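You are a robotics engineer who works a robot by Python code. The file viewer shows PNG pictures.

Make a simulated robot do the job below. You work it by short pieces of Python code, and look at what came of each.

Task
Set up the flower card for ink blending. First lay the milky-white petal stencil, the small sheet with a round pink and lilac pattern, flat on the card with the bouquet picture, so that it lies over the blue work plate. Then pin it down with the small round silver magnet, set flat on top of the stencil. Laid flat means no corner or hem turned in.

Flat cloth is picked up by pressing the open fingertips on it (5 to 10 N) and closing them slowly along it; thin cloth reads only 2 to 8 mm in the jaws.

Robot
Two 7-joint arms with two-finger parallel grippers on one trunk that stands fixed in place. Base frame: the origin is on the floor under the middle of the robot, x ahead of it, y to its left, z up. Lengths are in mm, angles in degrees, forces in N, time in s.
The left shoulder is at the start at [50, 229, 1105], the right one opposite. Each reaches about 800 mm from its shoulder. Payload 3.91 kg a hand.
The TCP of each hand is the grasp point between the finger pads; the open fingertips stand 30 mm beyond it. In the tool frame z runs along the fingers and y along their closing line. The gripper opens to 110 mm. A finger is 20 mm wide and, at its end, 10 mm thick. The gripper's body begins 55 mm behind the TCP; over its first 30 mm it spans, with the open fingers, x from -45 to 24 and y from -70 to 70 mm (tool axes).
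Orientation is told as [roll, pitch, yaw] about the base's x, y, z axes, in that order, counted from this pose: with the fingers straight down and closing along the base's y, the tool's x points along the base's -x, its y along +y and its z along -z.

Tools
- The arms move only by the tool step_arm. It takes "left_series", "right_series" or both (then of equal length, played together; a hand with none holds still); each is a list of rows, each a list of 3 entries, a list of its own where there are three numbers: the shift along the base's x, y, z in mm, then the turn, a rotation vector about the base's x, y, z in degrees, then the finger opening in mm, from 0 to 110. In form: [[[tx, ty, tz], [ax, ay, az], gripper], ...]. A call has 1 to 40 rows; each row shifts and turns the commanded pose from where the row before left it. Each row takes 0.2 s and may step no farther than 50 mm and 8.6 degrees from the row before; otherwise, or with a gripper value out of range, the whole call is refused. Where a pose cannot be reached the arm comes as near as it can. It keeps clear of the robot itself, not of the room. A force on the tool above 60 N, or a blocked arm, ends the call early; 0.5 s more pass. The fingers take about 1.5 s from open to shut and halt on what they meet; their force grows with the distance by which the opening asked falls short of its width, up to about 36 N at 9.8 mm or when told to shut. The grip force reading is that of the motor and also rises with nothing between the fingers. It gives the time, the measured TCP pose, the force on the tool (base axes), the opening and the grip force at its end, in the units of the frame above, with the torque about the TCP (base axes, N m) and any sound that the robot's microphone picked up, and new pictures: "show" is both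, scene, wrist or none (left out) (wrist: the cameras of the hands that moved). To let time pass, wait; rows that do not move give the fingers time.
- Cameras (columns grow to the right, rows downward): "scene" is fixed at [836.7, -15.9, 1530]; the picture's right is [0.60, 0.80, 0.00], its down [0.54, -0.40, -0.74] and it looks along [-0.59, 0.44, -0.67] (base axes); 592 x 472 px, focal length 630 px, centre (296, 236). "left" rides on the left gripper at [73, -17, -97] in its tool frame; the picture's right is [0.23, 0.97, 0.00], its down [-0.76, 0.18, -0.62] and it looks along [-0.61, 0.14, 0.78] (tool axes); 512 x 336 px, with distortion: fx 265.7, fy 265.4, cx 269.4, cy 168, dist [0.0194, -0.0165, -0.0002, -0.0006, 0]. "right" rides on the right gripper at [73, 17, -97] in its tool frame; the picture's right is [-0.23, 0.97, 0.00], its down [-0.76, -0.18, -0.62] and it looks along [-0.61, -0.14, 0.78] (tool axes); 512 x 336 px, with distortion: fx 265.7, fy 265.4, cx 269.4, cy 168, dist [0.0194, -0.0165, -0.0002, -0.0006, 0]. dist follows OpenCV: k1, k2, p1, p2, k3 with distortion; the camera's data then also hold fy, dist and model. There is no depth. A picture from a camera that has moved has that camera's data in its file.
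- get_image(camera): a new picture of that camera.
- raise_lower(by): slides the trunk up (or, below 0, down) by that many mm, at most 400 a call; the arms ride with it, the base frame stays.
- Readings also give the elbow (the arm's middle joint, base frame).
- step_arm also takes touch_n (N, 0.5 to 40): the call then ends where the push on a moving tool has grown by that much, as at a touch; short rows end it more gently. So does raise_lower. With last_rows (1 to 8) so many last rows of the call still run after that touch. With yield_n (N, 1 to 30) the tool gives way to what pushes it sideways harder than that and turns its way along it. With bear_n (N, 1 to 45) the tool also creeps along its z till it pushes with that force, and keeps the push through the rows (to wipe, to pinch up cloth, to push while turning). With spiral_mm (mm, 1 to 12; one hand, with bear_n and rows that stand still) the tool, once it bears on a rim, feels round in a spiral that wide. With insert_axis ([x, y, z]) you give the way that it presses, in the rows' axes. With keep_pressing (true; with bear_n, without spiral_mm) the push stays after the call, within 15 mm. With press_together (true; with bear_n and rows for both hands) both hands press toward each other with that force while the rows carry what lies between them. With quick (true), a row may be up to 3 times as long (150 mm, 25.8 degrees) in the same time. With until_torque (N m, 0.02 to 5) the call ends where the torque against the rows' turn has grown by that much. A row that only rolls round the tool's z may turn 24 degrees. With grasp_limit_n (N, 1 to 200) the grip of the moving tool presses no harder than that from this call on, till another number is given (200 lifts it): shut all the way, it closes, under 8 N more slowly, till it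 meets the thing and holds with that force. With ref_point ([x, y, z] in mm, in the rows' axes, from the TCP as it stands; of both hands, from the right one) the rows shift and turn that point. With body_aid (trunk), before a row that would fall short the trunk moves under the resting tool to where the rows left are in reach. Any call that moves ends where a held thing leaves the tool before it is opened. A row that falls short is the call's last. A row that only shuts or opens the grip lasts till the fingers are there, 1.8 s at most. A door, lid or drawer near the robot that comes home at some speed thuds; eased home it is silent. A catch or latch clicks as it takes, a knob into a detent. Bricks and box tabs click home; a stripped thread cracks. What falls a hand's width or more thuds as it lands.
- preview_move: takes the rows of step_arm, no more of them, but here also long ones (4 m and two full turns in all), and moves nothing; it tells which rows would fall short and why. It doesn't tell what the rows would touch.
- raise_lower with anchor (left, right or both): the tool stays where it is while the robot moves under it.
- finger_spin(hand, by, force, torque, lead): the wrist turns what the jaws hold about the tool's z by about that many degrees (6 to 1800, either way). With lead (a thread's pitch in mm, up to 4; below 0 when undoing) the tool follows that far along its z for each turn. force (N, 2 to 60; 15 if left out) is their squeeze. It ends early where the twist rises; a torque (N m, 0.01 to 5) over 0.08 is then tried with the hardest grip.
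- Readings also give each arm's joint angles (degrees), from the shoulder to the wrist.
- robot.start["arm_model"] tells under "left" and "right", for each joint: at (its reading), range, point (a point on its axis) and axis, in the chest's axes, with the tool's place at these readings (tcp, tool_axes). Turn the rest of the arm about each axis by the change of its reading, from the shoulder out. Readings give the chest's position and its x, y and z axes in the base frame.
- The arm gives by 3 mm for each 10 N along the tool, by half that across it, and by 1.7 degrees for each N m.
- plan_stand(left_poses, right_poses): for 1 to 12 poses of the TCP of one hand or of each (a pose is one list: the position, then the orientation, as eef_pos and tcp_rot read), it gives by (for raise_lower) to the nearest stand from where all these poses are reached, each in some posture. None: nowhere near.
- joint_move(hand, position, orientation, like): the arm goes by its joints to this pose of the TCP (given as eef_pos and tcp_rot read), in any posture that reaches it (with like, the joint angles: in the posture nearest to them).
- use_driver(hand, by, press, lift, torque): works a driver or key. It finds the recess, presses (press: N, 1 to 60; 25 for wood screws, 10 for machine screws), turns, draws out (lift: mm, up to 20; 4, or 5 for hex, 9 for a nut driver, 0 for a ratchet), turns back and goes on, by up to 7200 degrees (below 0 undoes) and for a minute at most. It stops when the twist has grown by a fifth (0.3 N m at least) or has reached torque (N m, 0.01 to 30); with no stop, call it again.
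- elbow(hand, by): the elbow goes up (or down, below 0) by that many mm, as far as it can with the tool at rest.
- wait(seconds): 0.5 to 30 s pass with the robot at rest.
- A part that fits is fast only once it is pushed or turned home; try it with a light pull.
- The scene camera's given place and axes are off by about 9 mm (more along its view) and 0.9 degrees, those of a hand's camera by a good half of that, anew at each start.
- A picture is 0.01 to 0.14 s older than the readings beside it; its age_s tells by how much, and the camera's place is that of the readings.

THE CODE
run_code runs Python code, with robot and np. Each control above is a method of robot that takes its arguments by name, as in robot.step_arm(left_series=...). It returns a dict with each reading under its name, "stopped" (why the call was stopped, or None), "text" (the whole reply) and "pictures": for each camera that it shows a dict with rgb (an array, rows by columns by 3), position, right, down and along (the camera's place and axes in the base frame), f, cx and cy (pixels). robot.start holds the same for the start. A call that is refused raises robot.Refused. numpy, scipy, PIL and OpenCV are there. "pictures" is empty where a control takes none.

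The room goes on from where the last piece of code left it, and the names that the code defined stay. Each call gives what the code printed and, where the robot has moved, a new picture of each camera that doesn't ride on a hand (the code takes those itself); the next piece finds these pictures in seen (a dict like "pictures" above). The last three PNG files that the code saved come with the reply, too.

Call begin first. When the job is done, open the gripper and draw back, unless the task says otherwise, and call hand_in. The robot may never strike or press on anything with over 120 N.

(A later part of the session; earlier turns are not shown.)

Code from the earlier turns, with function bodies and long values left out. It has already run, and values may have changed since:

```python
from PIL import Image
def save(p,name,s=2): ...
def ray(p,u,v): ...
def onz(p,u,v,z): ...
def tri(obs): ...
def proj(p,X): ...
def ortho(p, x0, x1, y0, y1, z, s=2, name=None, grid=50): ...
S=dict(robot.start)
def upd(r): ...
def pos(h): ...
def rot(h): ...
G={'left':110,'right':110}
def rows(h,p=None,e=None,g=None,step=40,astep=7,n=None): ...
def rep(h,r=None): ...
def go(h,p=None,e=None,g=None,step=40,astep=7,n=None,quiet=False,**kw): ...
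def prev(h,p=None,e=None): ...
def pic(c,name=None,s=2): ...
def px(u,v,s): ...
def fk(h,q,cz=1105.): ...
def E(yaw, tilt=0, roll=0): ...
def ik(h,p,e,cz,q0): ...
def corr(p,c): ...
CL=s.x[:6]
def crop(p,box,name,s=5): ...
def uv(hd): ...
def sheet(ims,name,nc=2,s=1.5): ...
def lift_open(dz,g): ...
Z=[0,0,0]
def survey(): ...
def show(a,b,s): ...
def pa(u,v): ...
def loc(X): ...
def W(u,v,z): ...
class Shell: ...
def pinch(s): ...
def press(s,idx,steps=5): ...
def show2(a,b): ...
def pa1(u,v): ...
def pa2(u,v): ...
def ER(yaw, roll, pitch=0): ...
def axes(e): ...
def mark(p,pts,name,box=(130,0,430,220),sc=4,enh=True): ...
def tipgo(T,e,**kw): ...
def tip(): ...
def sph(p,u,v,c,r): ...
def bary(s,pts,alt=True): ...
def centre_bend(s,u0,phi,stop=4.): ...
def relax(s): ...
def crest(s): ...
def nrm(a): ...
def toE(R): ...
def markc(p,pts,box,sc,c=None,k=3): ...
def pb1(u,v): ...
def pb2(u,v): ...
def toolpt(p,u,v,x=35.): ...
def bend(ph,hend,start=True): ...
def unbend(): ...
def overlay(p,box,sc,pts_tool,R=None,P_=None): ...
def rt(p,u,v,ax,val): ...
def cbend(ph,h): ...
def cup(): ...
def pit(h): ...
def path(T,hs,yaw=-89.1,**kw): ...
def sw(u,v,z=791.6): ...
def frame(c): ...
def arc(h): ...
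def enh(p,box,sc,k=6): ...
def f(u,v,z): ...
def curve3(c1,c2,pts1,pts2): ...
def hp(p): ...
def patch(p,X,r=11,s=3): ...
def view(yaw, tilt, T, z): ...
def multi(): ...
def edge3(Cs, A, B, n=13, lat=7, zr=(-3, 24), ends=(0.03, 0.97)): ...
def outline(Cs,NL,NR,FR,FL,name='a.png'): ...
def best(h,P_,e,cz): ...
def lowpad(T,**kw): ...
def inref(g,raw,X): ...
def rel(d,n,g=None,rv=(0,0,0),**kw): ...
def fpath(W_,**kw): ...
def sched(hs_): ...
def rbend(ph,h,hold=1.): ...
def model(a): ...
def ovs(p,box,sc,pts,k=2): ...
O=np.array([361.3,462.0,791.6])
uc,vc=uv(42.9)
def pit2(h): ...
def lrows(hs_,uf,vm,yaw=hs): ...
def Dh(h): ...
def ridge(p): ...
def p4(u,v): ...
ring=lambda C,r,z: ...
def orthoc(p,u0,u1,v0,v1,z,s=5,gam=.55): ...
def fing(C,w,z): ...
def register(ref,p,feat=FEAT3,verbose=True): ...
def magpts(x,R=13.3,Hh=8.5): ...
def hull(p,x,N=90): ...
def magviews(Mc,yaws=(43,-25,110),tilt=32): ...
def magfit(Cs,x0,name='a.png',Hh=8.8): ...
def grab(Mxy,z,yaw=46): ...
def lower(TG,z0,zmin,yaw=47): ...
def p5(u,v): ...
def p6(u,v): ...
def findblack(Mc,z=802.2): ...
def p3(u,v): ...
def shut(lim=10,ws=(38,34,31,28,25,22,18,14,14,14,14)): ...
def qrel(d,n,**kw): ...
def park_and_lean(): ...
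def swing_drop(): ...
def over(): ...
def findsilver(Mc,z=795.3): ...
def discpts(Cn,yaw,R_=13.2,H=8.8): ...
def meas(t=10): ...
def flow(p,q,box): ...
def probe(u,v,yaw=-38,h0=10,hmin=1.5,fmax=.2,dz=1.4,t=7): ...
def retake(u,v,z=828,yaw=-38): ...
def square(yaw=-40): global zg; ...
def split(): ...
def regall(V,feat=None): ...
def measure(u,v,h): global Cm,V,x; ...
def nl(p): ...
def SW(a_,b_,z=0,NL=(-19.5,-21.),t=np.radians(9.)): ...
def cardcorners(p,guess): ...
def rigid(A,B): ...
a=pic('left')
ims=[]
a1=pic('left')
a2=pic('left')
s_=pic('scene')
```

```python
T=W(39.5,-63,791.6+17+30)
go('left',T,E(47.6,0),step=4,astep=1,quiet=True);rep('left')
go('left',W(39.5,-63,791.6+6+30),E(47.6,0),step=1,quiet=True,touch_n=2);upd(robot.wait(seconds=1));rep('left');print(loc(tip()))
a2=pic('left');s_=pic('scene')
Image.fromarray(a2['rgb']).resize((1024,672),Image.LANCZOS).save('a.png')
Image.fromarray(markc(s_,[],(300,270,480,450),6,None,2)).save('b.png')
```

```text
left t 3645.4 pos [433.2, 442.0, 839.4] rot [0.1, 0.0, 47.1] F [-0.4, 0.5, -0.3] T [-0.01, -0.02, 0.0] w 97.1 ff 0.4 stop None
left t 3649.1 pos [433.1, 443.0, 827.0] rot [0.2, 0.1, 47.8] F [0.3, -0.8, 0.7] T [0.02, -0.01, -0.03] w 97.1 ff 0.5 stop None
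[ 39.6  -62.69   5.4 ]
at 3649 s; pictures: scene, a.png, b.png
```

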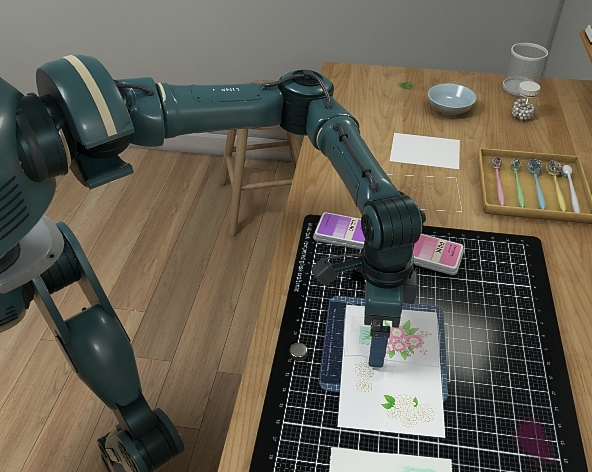

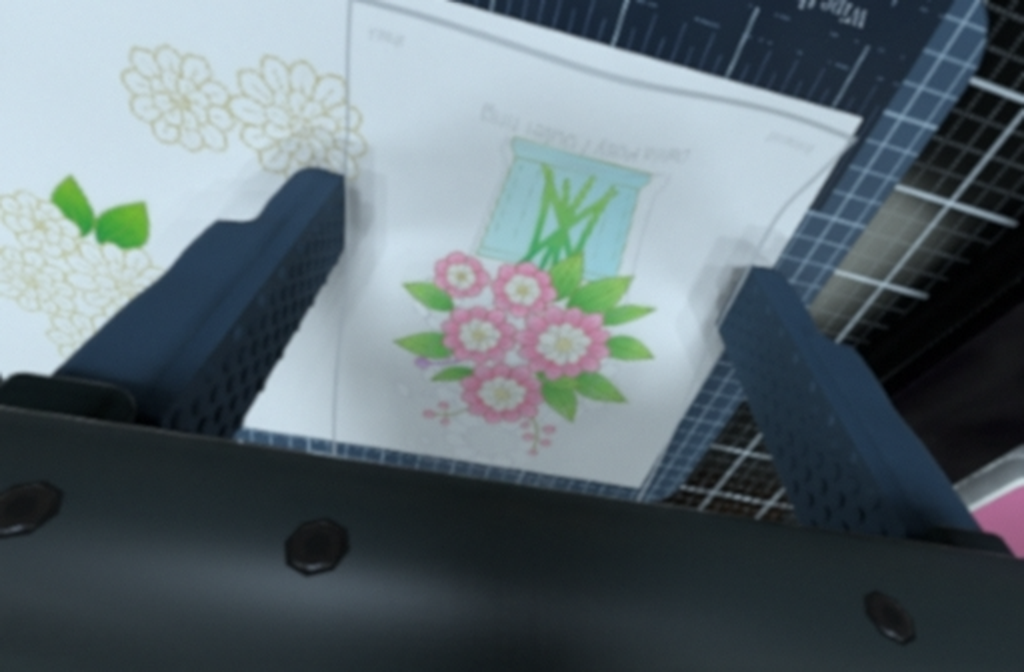

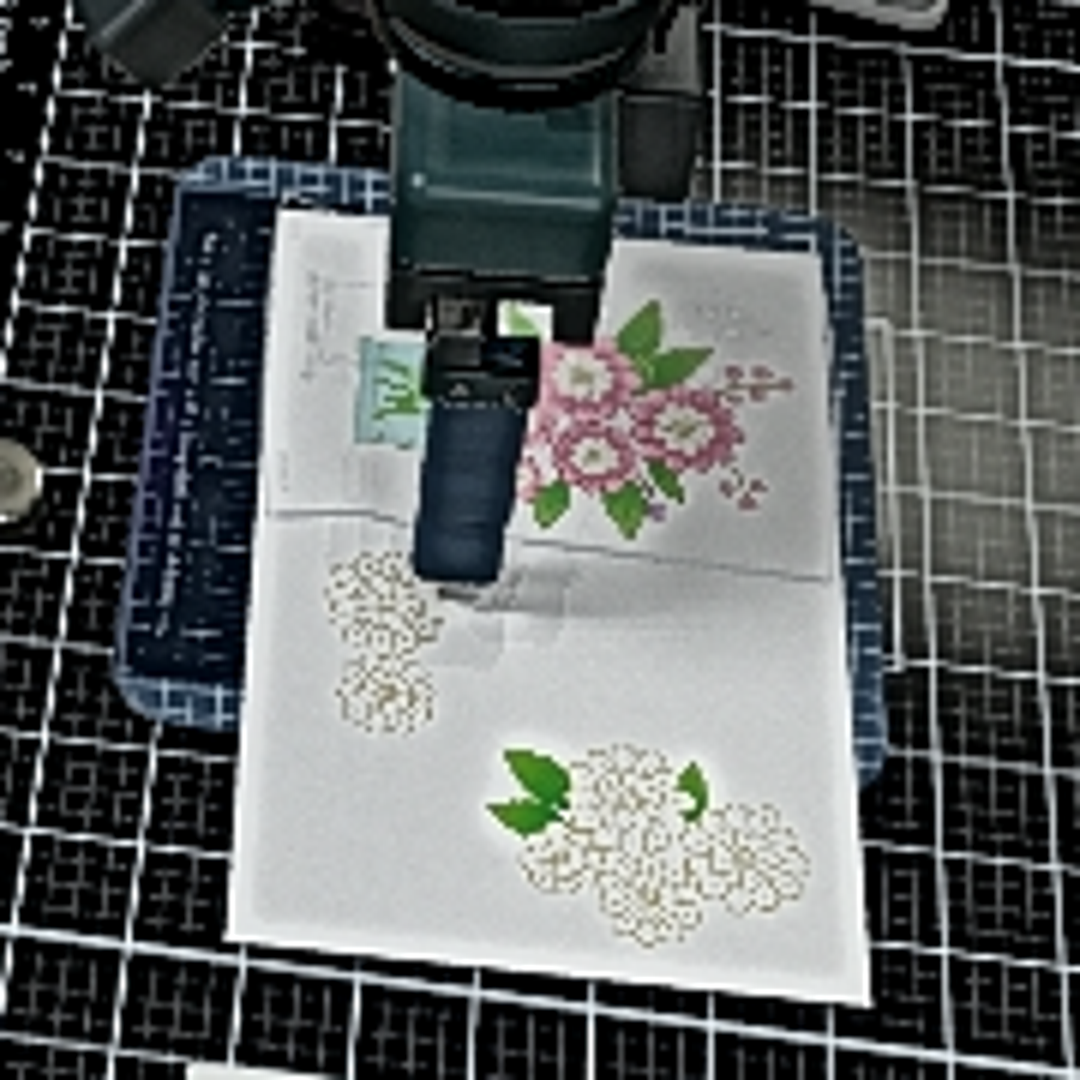

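```python
s0=pic('scene')
go('left',W(38.6,-63,791.6+1.2+30),E(47.6,0),step=.4,quiet=True,touch_n=1.5);upd(robot.wait(seconds=1));rep('left');print(loc(tip()))
ims=[pic('left')['rgb']]
for w in (100,103,106,110):
    upd(robot.step_arm(left_series=[[Z,Z,w]]*3));G['left']=w
    upd(robot.wait(seconds=.8));print(w,S['left_width'],S['left_finger_force'],S['left_mean force'],S['stopped'],tip().round(1));ims.append(pic('left')['rgb'])
sheet([ims[0]]+ims[2:],'a.png',2,1.5)
s_=pic('scene');Image.fromarray(markc(s_,[],(300,270,480,450),6,None,2)).save('b.png')
print(flow(s0,s_,(375,384,447,428)))
```

```text
left t 3652.6 pos [433.2, 442.4, 822.3] rot [-0.3, 0.1, 47.7] F [-0.2, 0.3, -0.1] T [0.01, 0.03, 0.0] w 97.1 ff 0.7 stop None
[ 39.29 -63.46   0.7 ]
100 100.3 0.9 [-0.17, -0.1, 0.07] None [433.3 442.2 792.3]
103 103.9 0.5 [-0.05, -0.22, -0.23] None [433.3 442.3 792.3]
106 106.3 0.3 [-0.11, -0.09, -0.05] None [433.3 442.3 792.3]
110 109.2 0.1 [-0.1, 0.0, -0.02] None [433.3 442.2 792.3]
[0.02 0.49]
at 3659 s; pictures: scene, a.png, b.png
```

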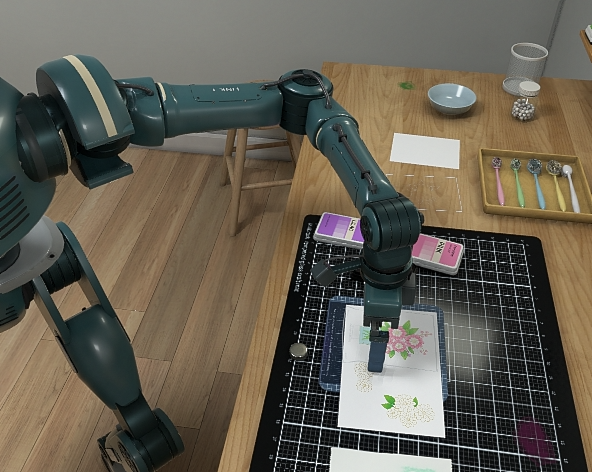

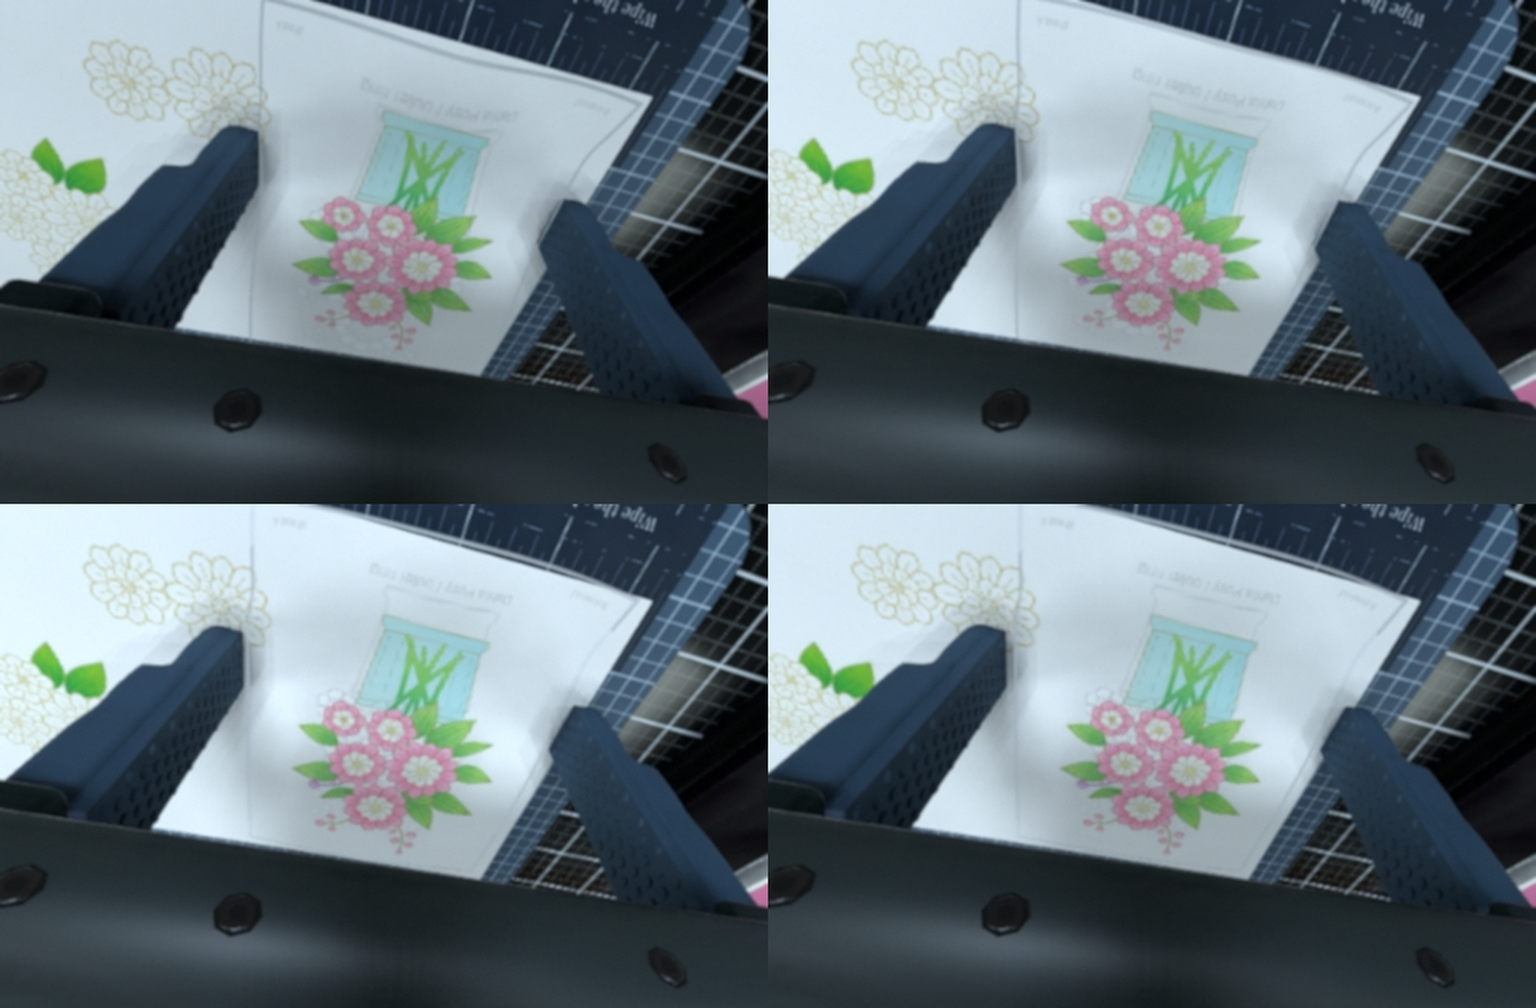

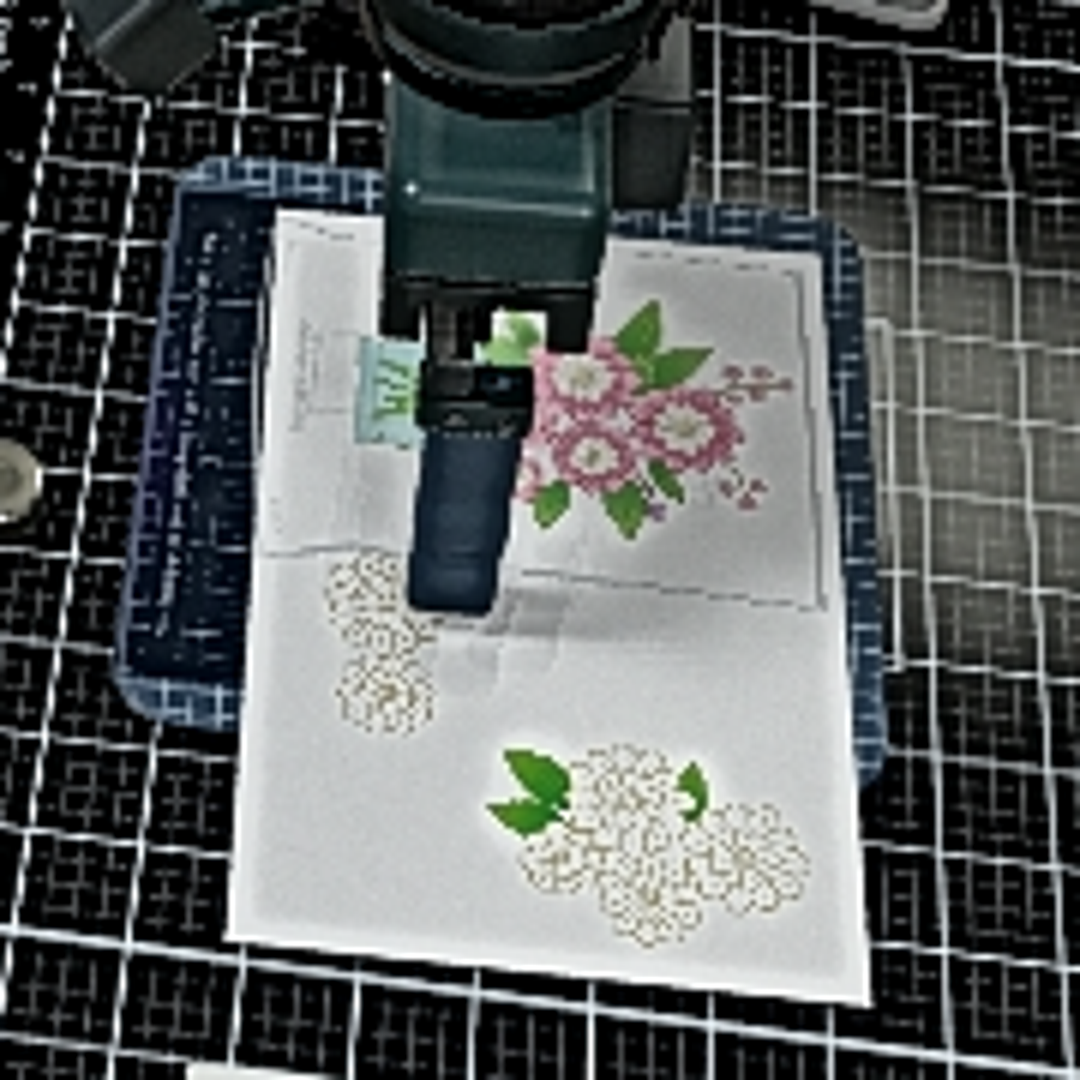

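```python
qrel([0,0,10.],10);qrel([0,0,40.],8)
go('left',W(-10,-64,885),E(43,10),g=110,step=12,astep=5,quiet=True)
V=multi();Cr=regall(V)
t=np.radians(4.7);NL=(-12.,-13.)
def C2(a,b,z=0): return SW(a,b,791.6+z,NL,t)
Image.fromarray(orthoc(Cr[0],-40,150,-140,20,791.6,5,1.6)).save('b.png')
sheet([markc(p,[],(130,0,430,230),2,None,2) for p in Cr],'a.png',2,1.2)
```

```text
reg 16 [-0.69 -0.85  1.63 -0.25  0.23  0.12] 0.18 1.06
reg 13 [-0.3  -1.03 -0.06 -0.49 -0.07 -0.05] 0.12 0.5
reg 15 [-1.98 -0.56  1.61 -0.16  0.4   0.15] 0.17 0.57
at 3679 s; pictures: scene, b.png, a.png
```

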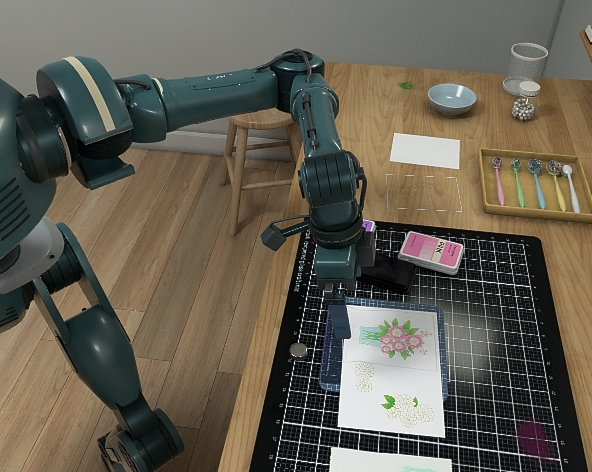

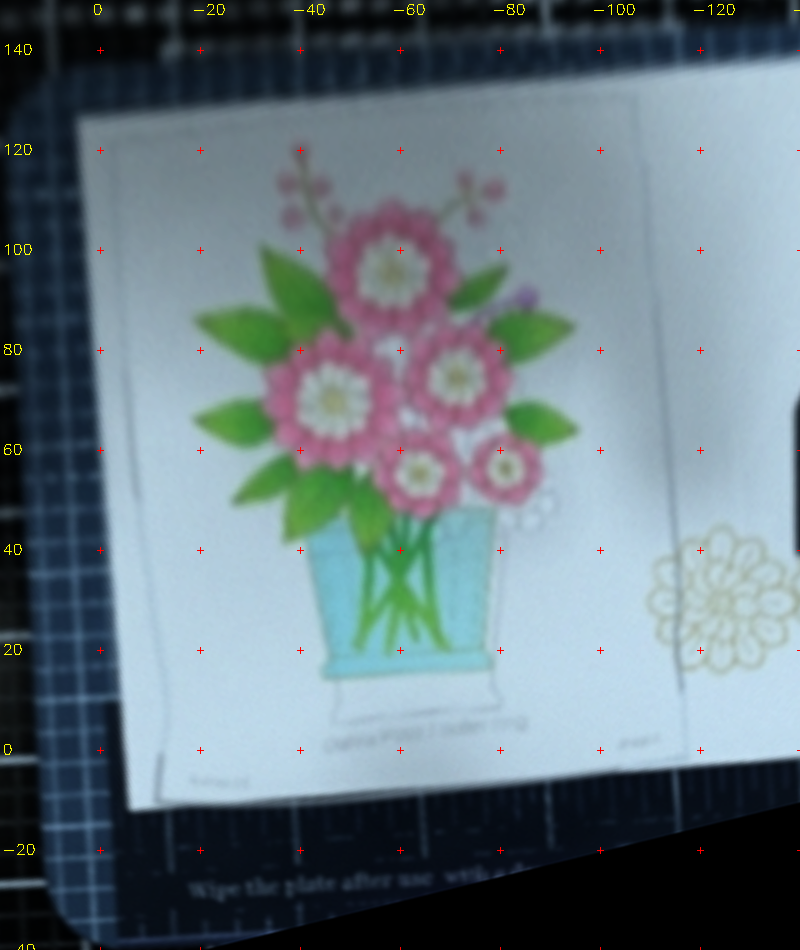

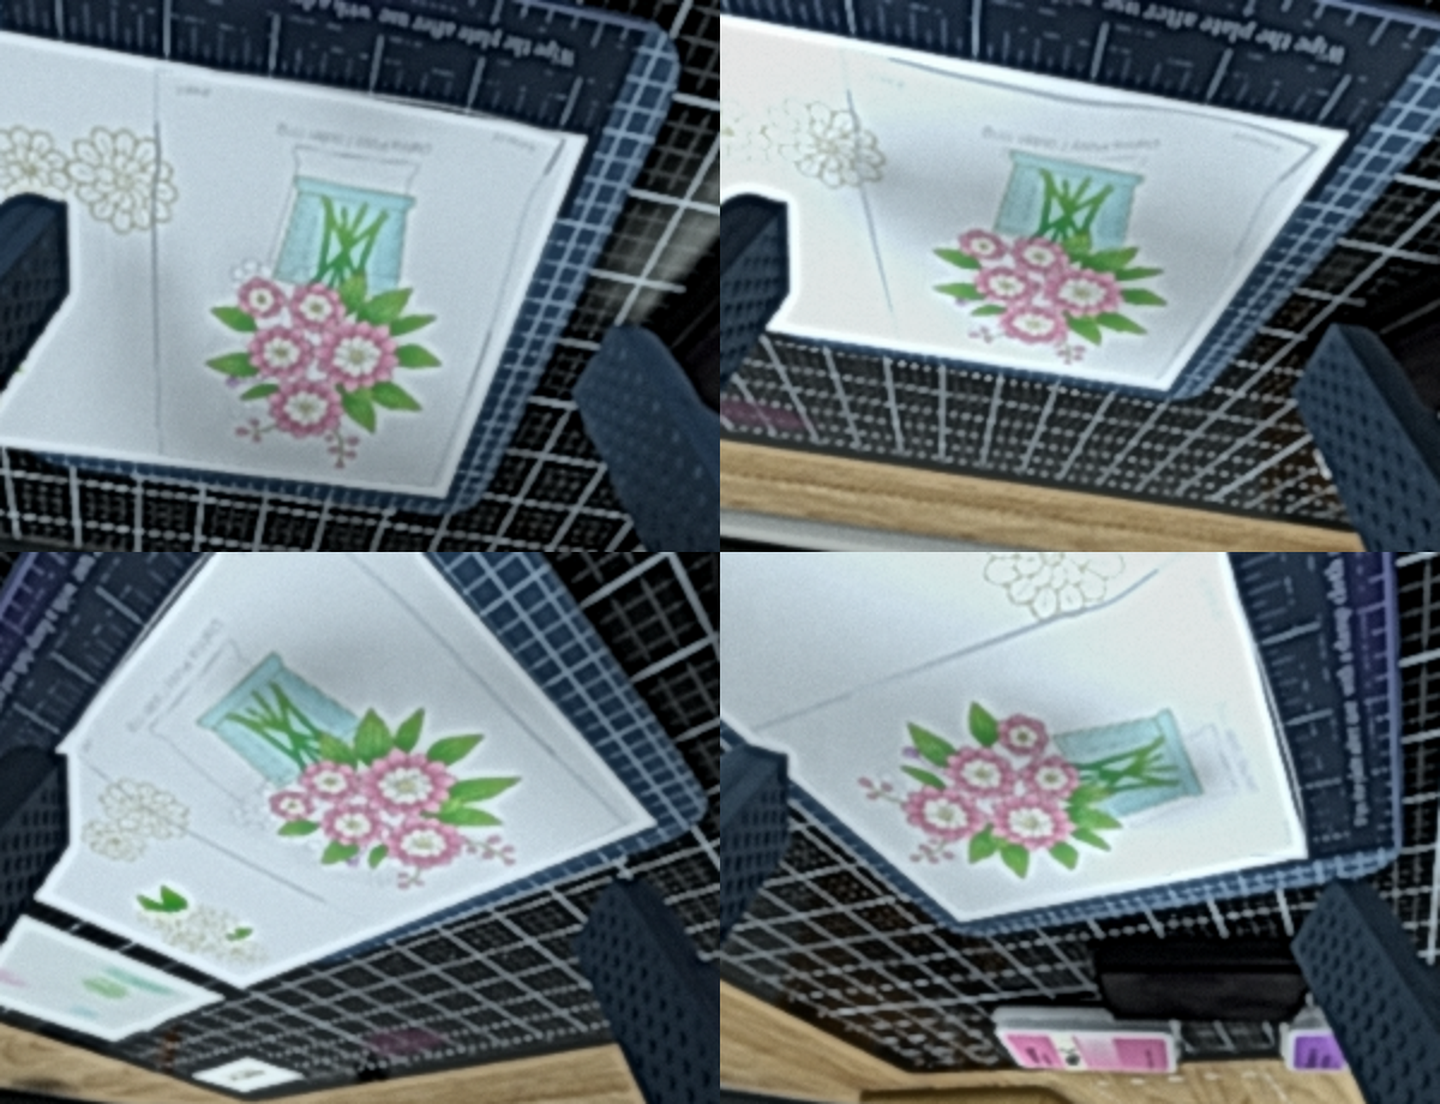

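```python
Es=outline(Cr,(-10,-12),(-2,-117.5),(131,-107),(123,-2.5))
```

```text
front [-13. -15.] [  -5. -115.] z [7.5, 6.0, 5.0, 4.5, 5.0, 6.0, 7.0, 7.0, 7.5, 7.5, 6.5, 5.5, 6.0]
right [   2. -116.] [ 127. -107.] z [3.0, 4.5, 7.0, 6.0, 5.5, 5.0, 4.5, 4.0, 3.0, 3.0, 2.0, 1.5, 0.5]
left [ -6. -16.] [119.  -3.] z [7.0, 9.0, 9.5, 8.5, 7.5, 7.5, 6.0, 3.0, 2.5, 2.0, 1.0, 0.5, -0.5]
far [127.  -5.] [ 134. -104.] z [1.5, 1.0, 1.0, 1.5, 1.5, 1.5, 1.5, 1.5, 1.5, 1.5, 1.5, 1.5, 2.0]
at 3679 s; pictures: a.png
```

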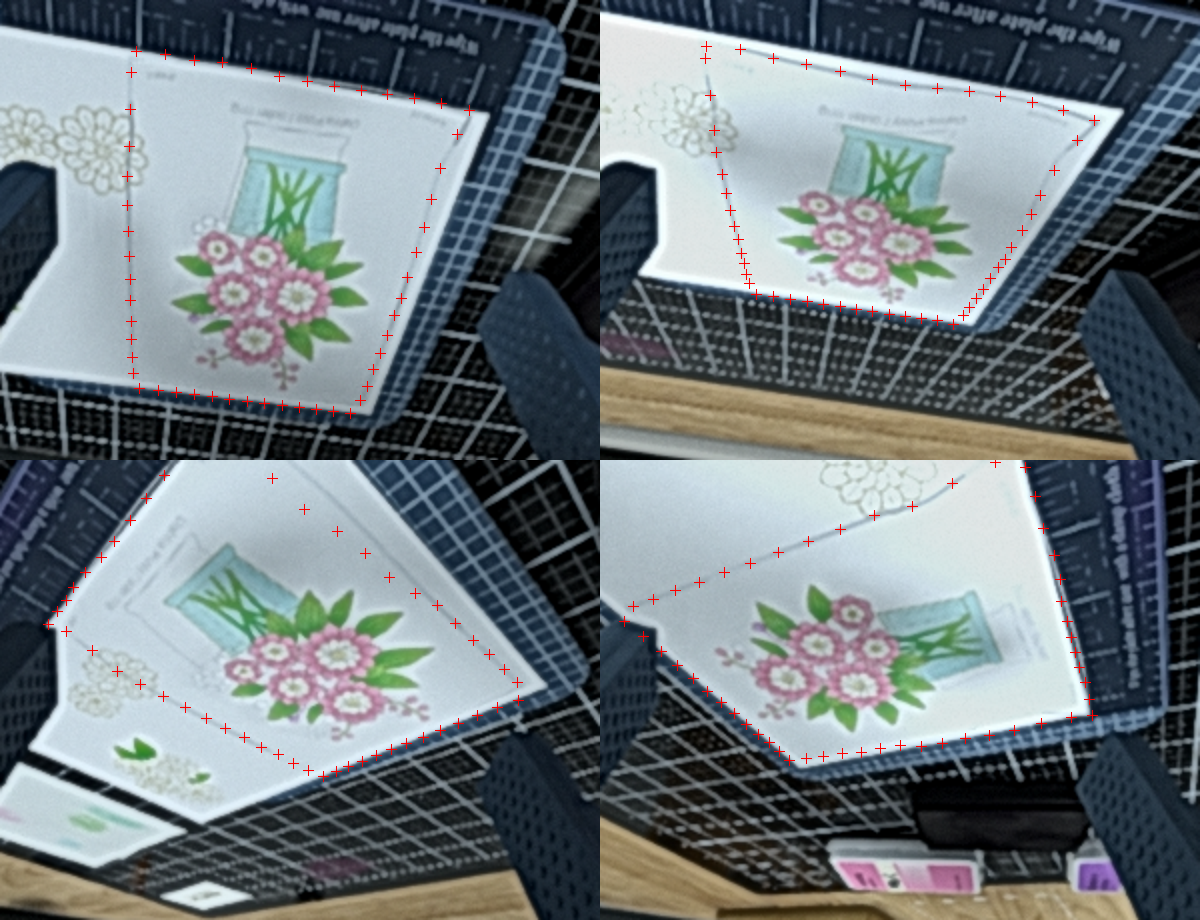

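```python
el=edge3(Cr,(-12,-14),(123,-2.5),lat=4,zr=(-2,9))
print(el[::4].round(1))
ef=edge3(Cr,(123.5,-2.5),(131.5,-107),lat=2,zr=(-1,3));print(ef[::4].round(1))
pts=[O+a[0]*uc+a[1]*vc+[0,0,a[2]] for e in (el,ef) for a in e[::4]]
sheet([markc(p,pts,(130,0,430,230),3,None,3) for p in Cr],'a.png',2,.85)
print(Es['front'][::4].round(1))
```

```text
[[ -7.9 -14.7   6.5]
 [  2.7 -13.8   2. ]
 [ 13.3 -13.3   1.5]
 [ 23.9 -11.9   1.5]
 [ 34.4 -10.5   2. ]
 [ 44.9  -9.2   3. ]
 [ 55.5  -8.2   3. ]
 [ 66.1  -7.3   3. ]
 [ 76.6  -6.    3. ]
 [ 87.2  -5.    2. ]
 [ 97.8  -4.1   1. ]
 [108.3  -3.2   0.5]
 [118.9  -2.3  -0.5]]
[[ 125.7   -5.5    2. ]
 [ 126.4  -13.7    2. ]
 [ 127.   -21.9    2. ]
 [ 127.6  -30.     2. ]
 [ 128.2  -38.2    2.5]
 [ 128.9  -46.4    2. ]
 [ 129.5  -54.6    2.5]
 [ 130.1  -62.8    2. ]
 [ 130.7  -71.     2.5]
 [ 131.4  -79.2    2. ]
 [ 132.   -87.3    2. ]
 [ 132.6  -95.5    2.5]
 [ 133.3 -103.7    2.5]]
[[ -13.2  -15.4    7.5]
 [ -12.6  -23.7    6. ]
 [ -12.   -32.     5. ]
 [ -10.9  -40.2    4.5]
 [ -10.2  -48.4    5. ]
 [  -9.6  -56.7    6. ]
 [  -9.   -65.     7. ]
 [  -8.4  -73.2    7. ]
 [  -8.7  -81.6    7.5]
 [  -8.1  -89.8    7.5]
 [  -6.5  -98.     6.5]
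 [  -5.9 -106.3    5.5]
 [  -4.7 -114.5    6. ]]
at 3679 s; pictures: a.png
```

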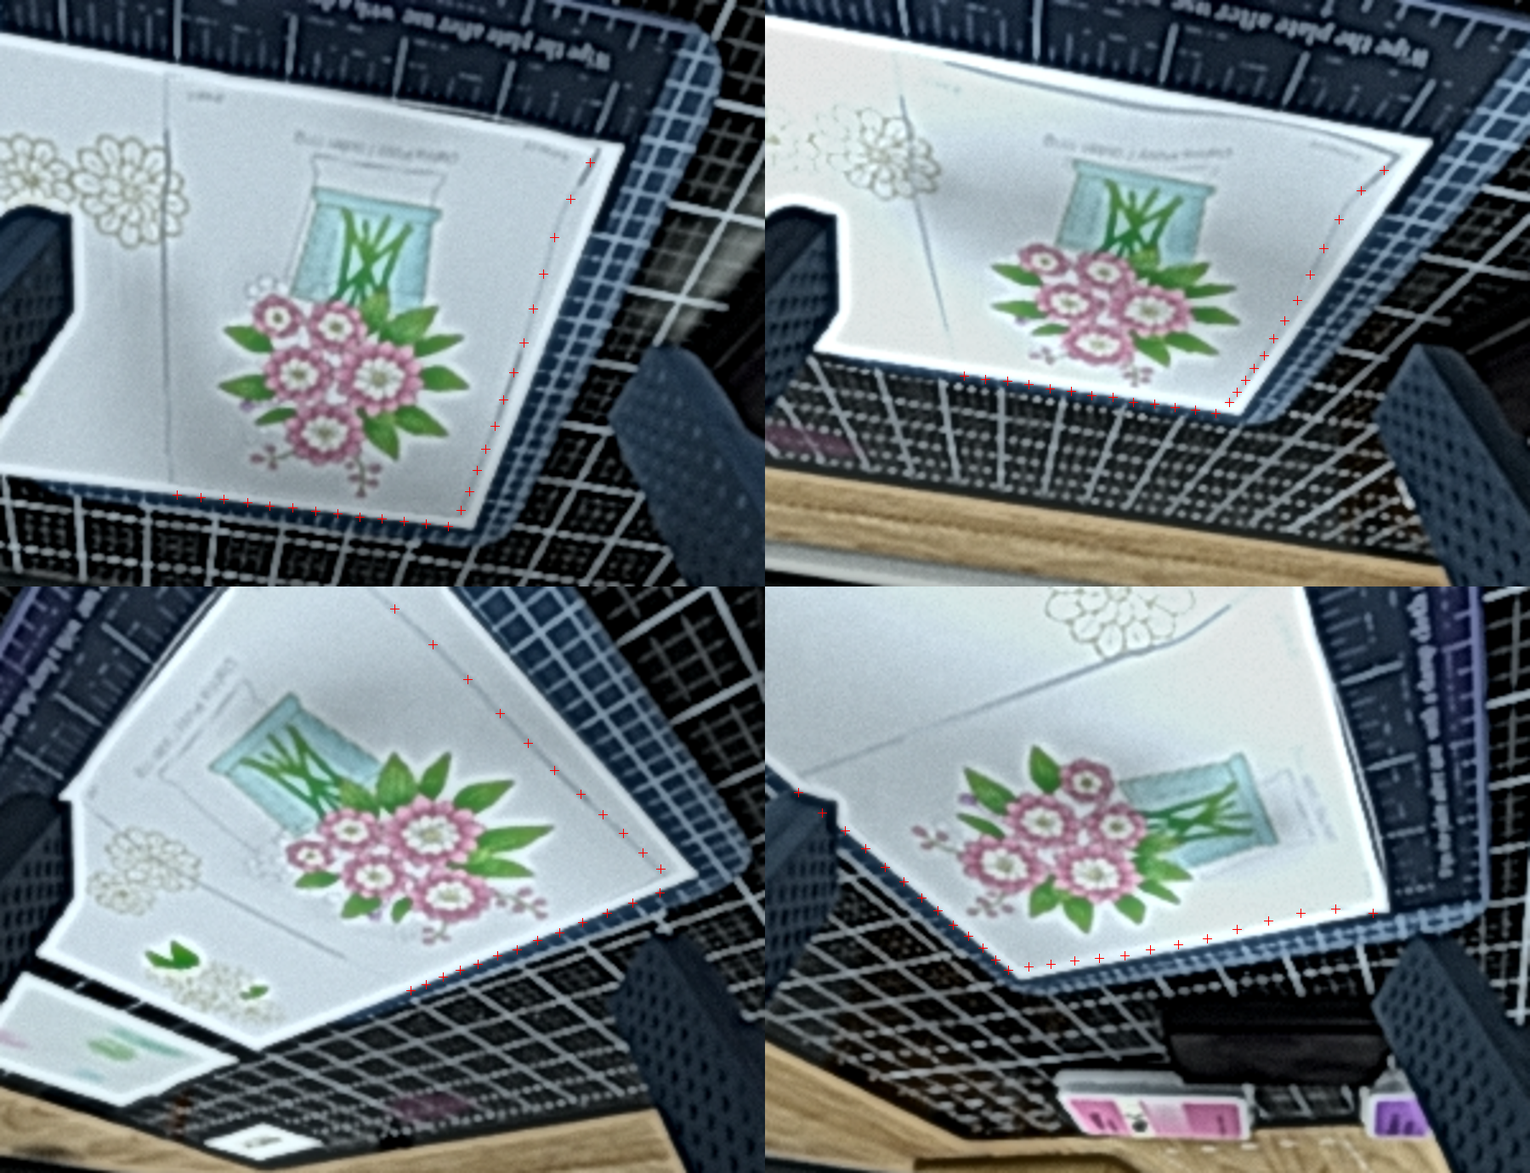

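```python
s0=pic('scene')
def Cd(a,b,z):  # card frame: a from near edge, b from left edge
    return SW(a,b,z,(-11.8,-6.),np.radians(4.6))
print(loc(Cd(0,59,0)))
go('left',Cd(-19,59.5,870),E(47.5,0),g=60,step=10,astep=4,quiet=True)
go('left',Cd(-19,59.5,791.6+30+12),step=5,quiet=True)
go('left',Cd(-19,59.5,791.6+30+1.8),step=.8,quiet=True,touch_n=1.6);upd(robot.wait(seconds=1));rep('left');print(loc(tip()))
ims=[]
for a_ in (-14,-12.,-10.8):
    go('left',Cd(a_,59.5,791.6+30+1.8),step=.3,quiet=True,touch_n=1.6);upd(robot.wait(seconds=1));print(loc(tip()),S['left_mean force'])
    p=pic('left');ims.append(orthoc(corr(p,CL),-30,140,-130,10,791.6,4,1.6))
sheet(ims,'a.png',3,1)
s_=pic('scene');Image.fromarray(markc(s_,[],(300,270,480,450),6,None,2)).save('b.png');print(flow(s0,s_,(375,384,447,428)))
```

```text
[  -7.07  -64.81 -791.6 ]
left t 3686.8 pos [386.9, 396.0, 824.9] rot [-0.1, 0.0, 47.6] F [-1.0, -0.2, 0.0] T [0.0, -0.02, 0.0] w 59.6 ff 0.0 stop None
[-26.17 -65.83   3.3 ]
[-19.63 -66.58   1.1 ] [0.06, 0.38, -0.13]
[-19.87 -65.81   2.  ] [-0.03, 0.12, -0.07]
[-17.81 -64.32   2.6 ] [0.38, -0.23, -0.01]
[0.07 0.46]
at 3697 s; pictures: scene, a.png, b.png
```

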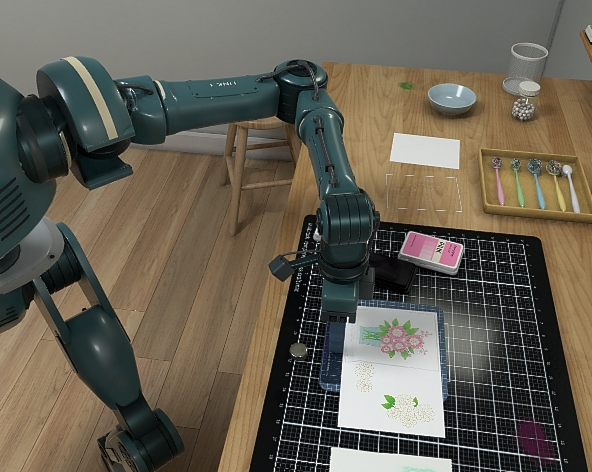

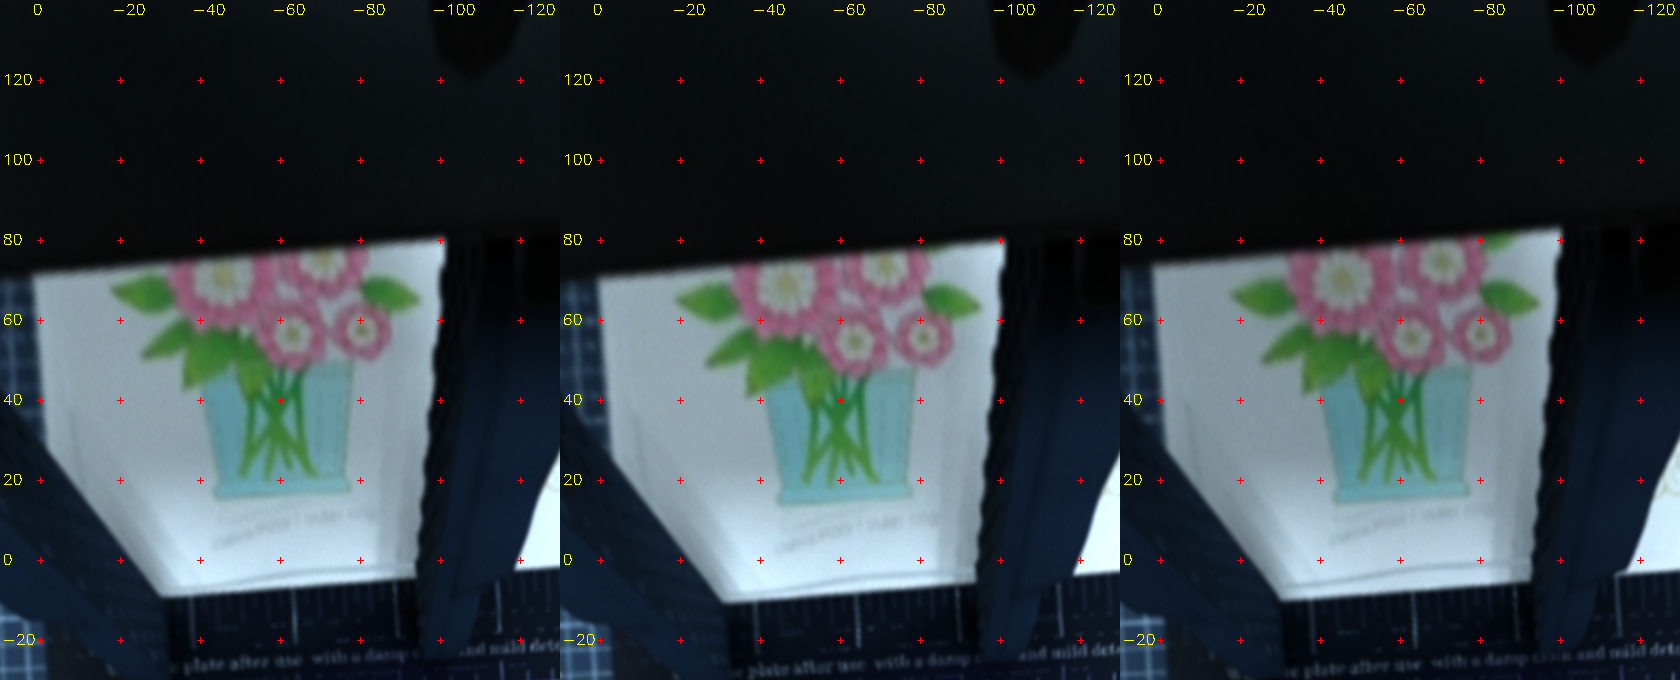

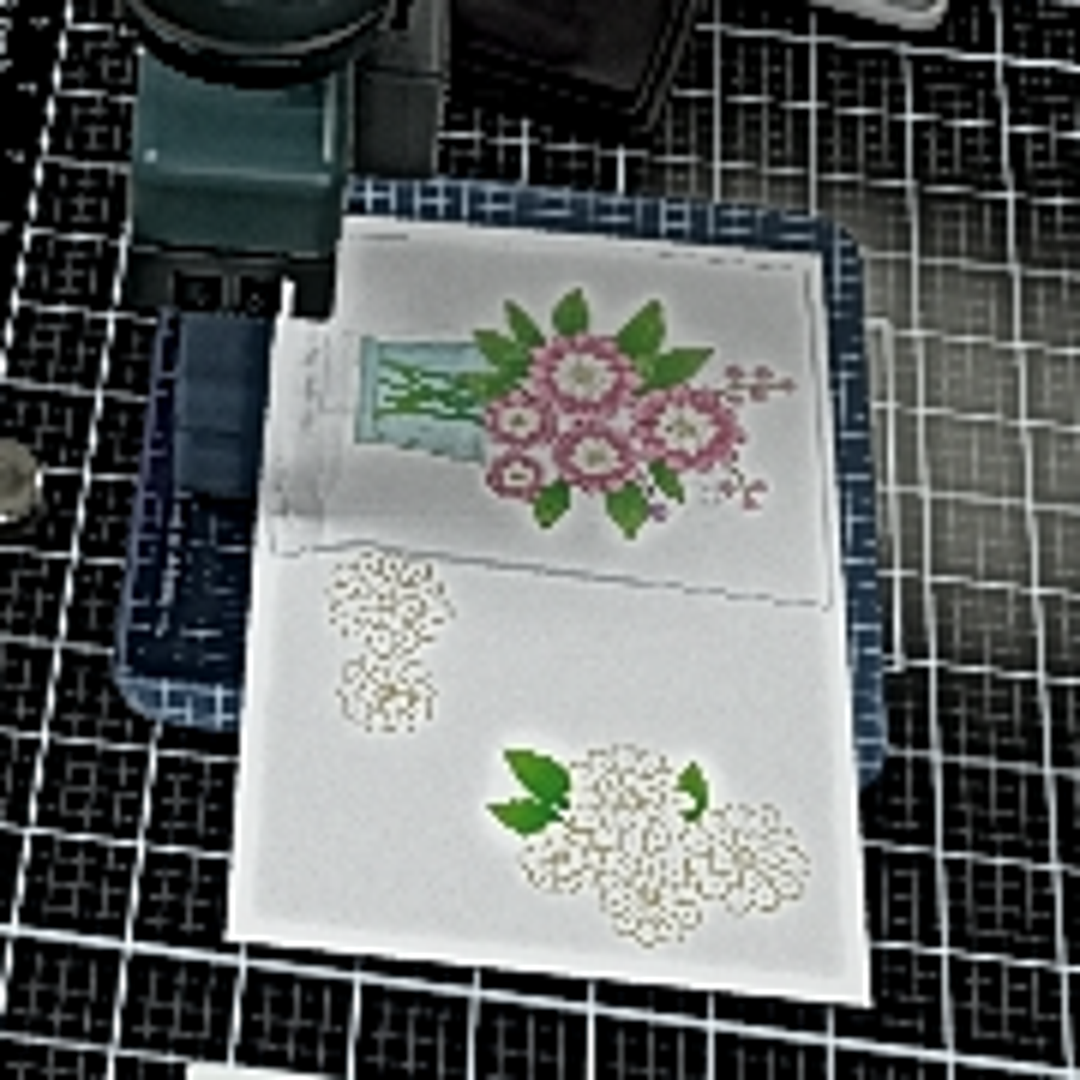

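```python
cu_,cv2_=uv(47.5)
qrel(cu_*0.9,4,touch_n=1.6);upd(robot.wait(seconds=1));print(loc(tip()))
qrel(-cu_*8,8);qrel([0,0,50.],10)
go('left',W(-10,-64,885),E(43,10),g=110,step=12,astep=5,quiet=True)
V=multi();Cr=regall(V)
Image.fromarray(orthoc(Cr[0],-40,150,-140,20,791.6,5,1.6)).save('b.png')
Es=dict(front=edge3(Cr,(-11,-12),(-2,-117.5),lat=4,zr=(-1,14)),right=edge3(Cr,(-2,-117.5),(133,-107),lat=4,zr=(-1,10)),left=edge3(Cr,(-11,-14),(125,-2.5),lat=4,zr=(-2,9)))
for k,e in Es.items(): print(k,e[::4].round(1).tolist())
pts=[O+a[0]*uc+a[1]*vc+[0,0,a[2]] for e in Es.values() for a in e[::4]]
sheet([markc(p,pts,(130,0,430,230),3,None,3) for p in Cr],'a.png',2,.85)
```

```text
[-17.1  -65.57   2.8 ]
reg 16 [ 0.44  0.24  0.04 -0.33  0.13  0.17] 0.13 0.66
reg 13 [-0.35 -2.3  -1.14 -0.48  0.01  0.11] 0.11 0.6
reg 15 [-0.32  1.22  1.75 -0.22  0.27  0.21] 0.17 0.61
front [[-7.7, -14.9, 4.0], [-8.0, -23.3, 4.5], [-8.3, -31.6, 5.0], [-7.6, -39.9, 4.5], [-7.4, -48.2, 5.5], [-6.7, -56.4, 7.0], [-6.0, -64.7, 8.0], [-4.8, -72.9, 6.5], [-4.1, -81.2, 6.5], [-3.4, -89.5, 6.5], [-1.7, -97.6, 4.5], [0.0, -105.8, 2.5], [1.2, -114.0, 1.5]]
right [[1.9, -115.2, 1.0], [12.4, -113.9, 3.5], [23.0, -112.5, 6.5], [33.6, -112.7, 6.5], [44.2, -111.9, 6.0], [54.8, -111.1, 5.5], [65.3, -110.3, 5.0], [75.9, -109.4, 4.5], [86.5, -108.6, 4.0], [97.1, -107.8, 3.0], [107.6, -107.0, 2.0], [118.2, -106.1, 1.5], [128.8, -105.3, 0.5]]
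left [[-7.1, -11.7, 6.0], [3.6, -11.3, 3.0], [14.3, -11.4, 1.5], [24.9, -9.5, 1.5], [35.5, -8.1, 1.5], [46.2, -7.2, 2.5], [56.8, -5.8, 2.5], [67.4, -4.9, 3.0], [78.1, -4.0, 2.5], [88.7, -3.1, 2.0], [99.4, -2.2, 1.0], [110.1, -1.3, 0.5], [120.7, -0.4, -0.5]]
at 3719 s; pictures: scene, b.png, a.png
```

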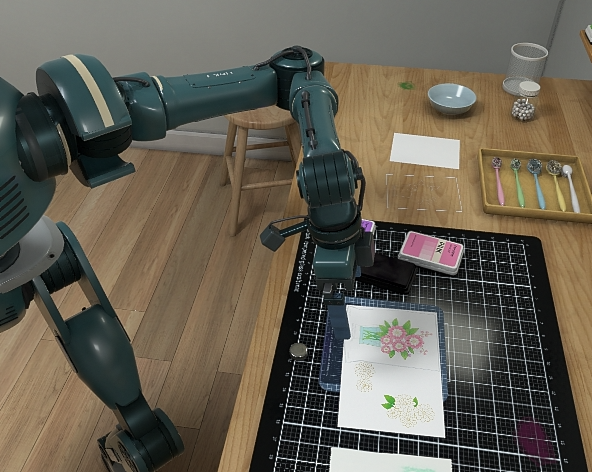

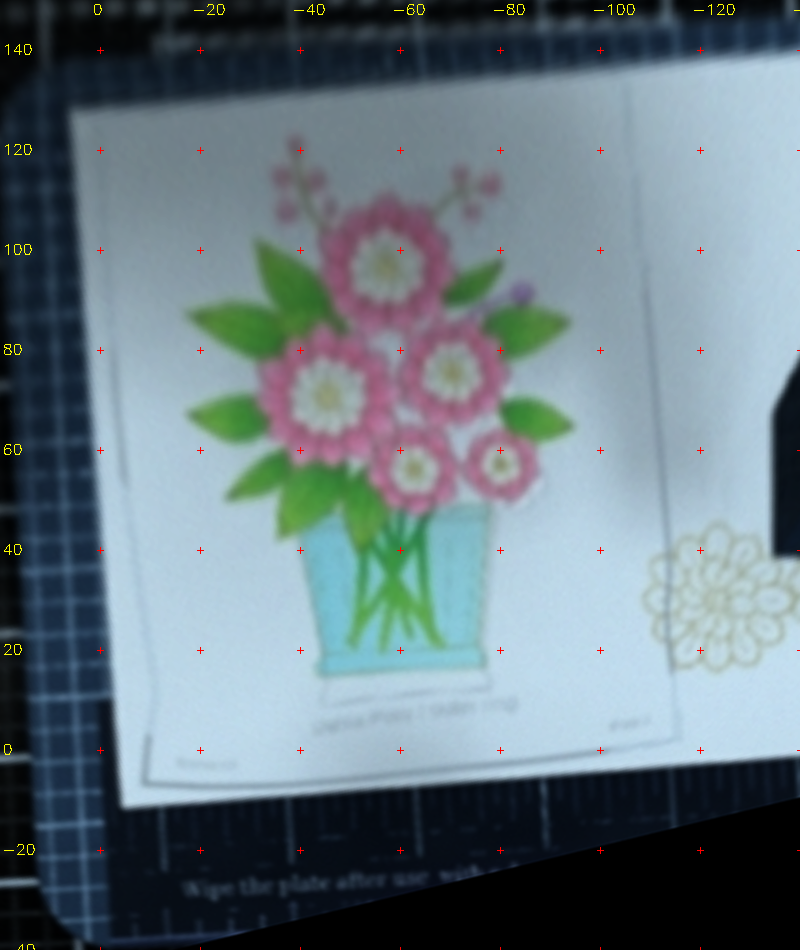

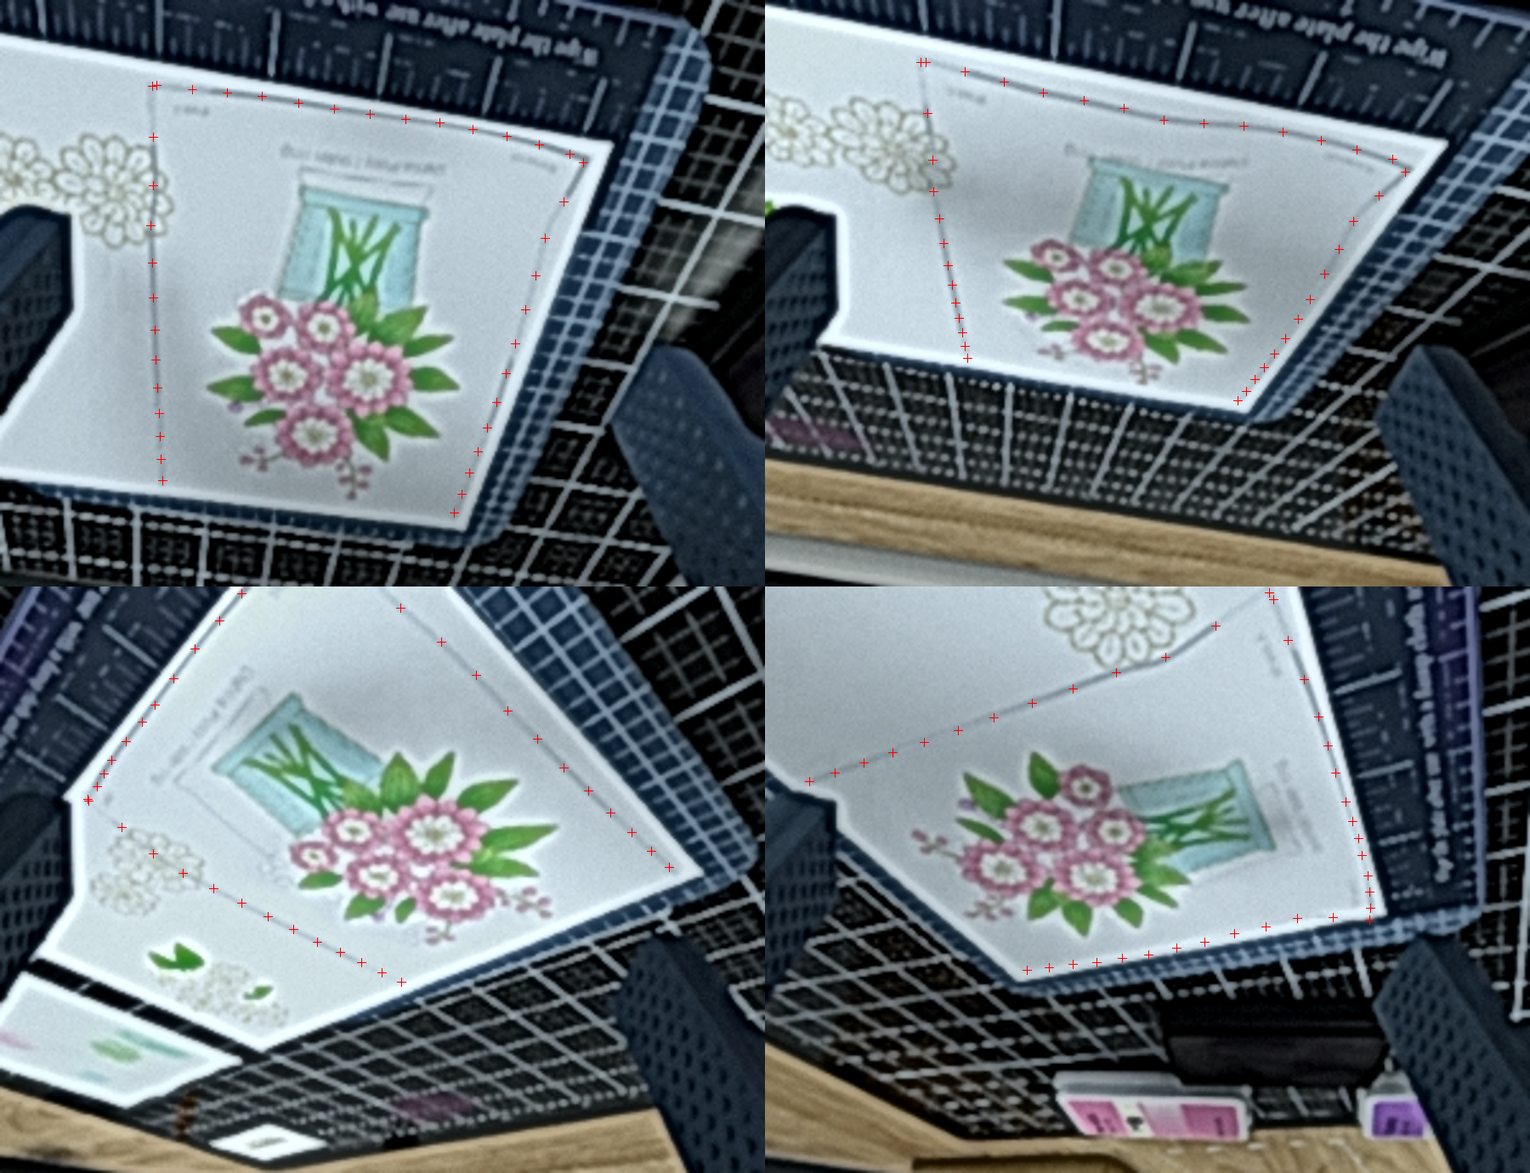

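```python
go('left',W(-68,-110,875),E(-40,0),g=42,step=12,astep=5,quiet=True);upd(robot.wait(seconds=1.5))
Mg,a=findsilver(W(-68,-110,795.3));print(loc(Mg),Mg)
Image.fromarray(a['rgb'] if isinstance(a,dict) else a).resize((1024,672),Image.LANCZOS).save('a.png')
```

```text
1068 [388.39 336.96 795.3 ]
[ -65.28 -110.04    3.7 ] [388.39 336.96 795.3 ]
at 3724 s; pictures: scene, a.png
```

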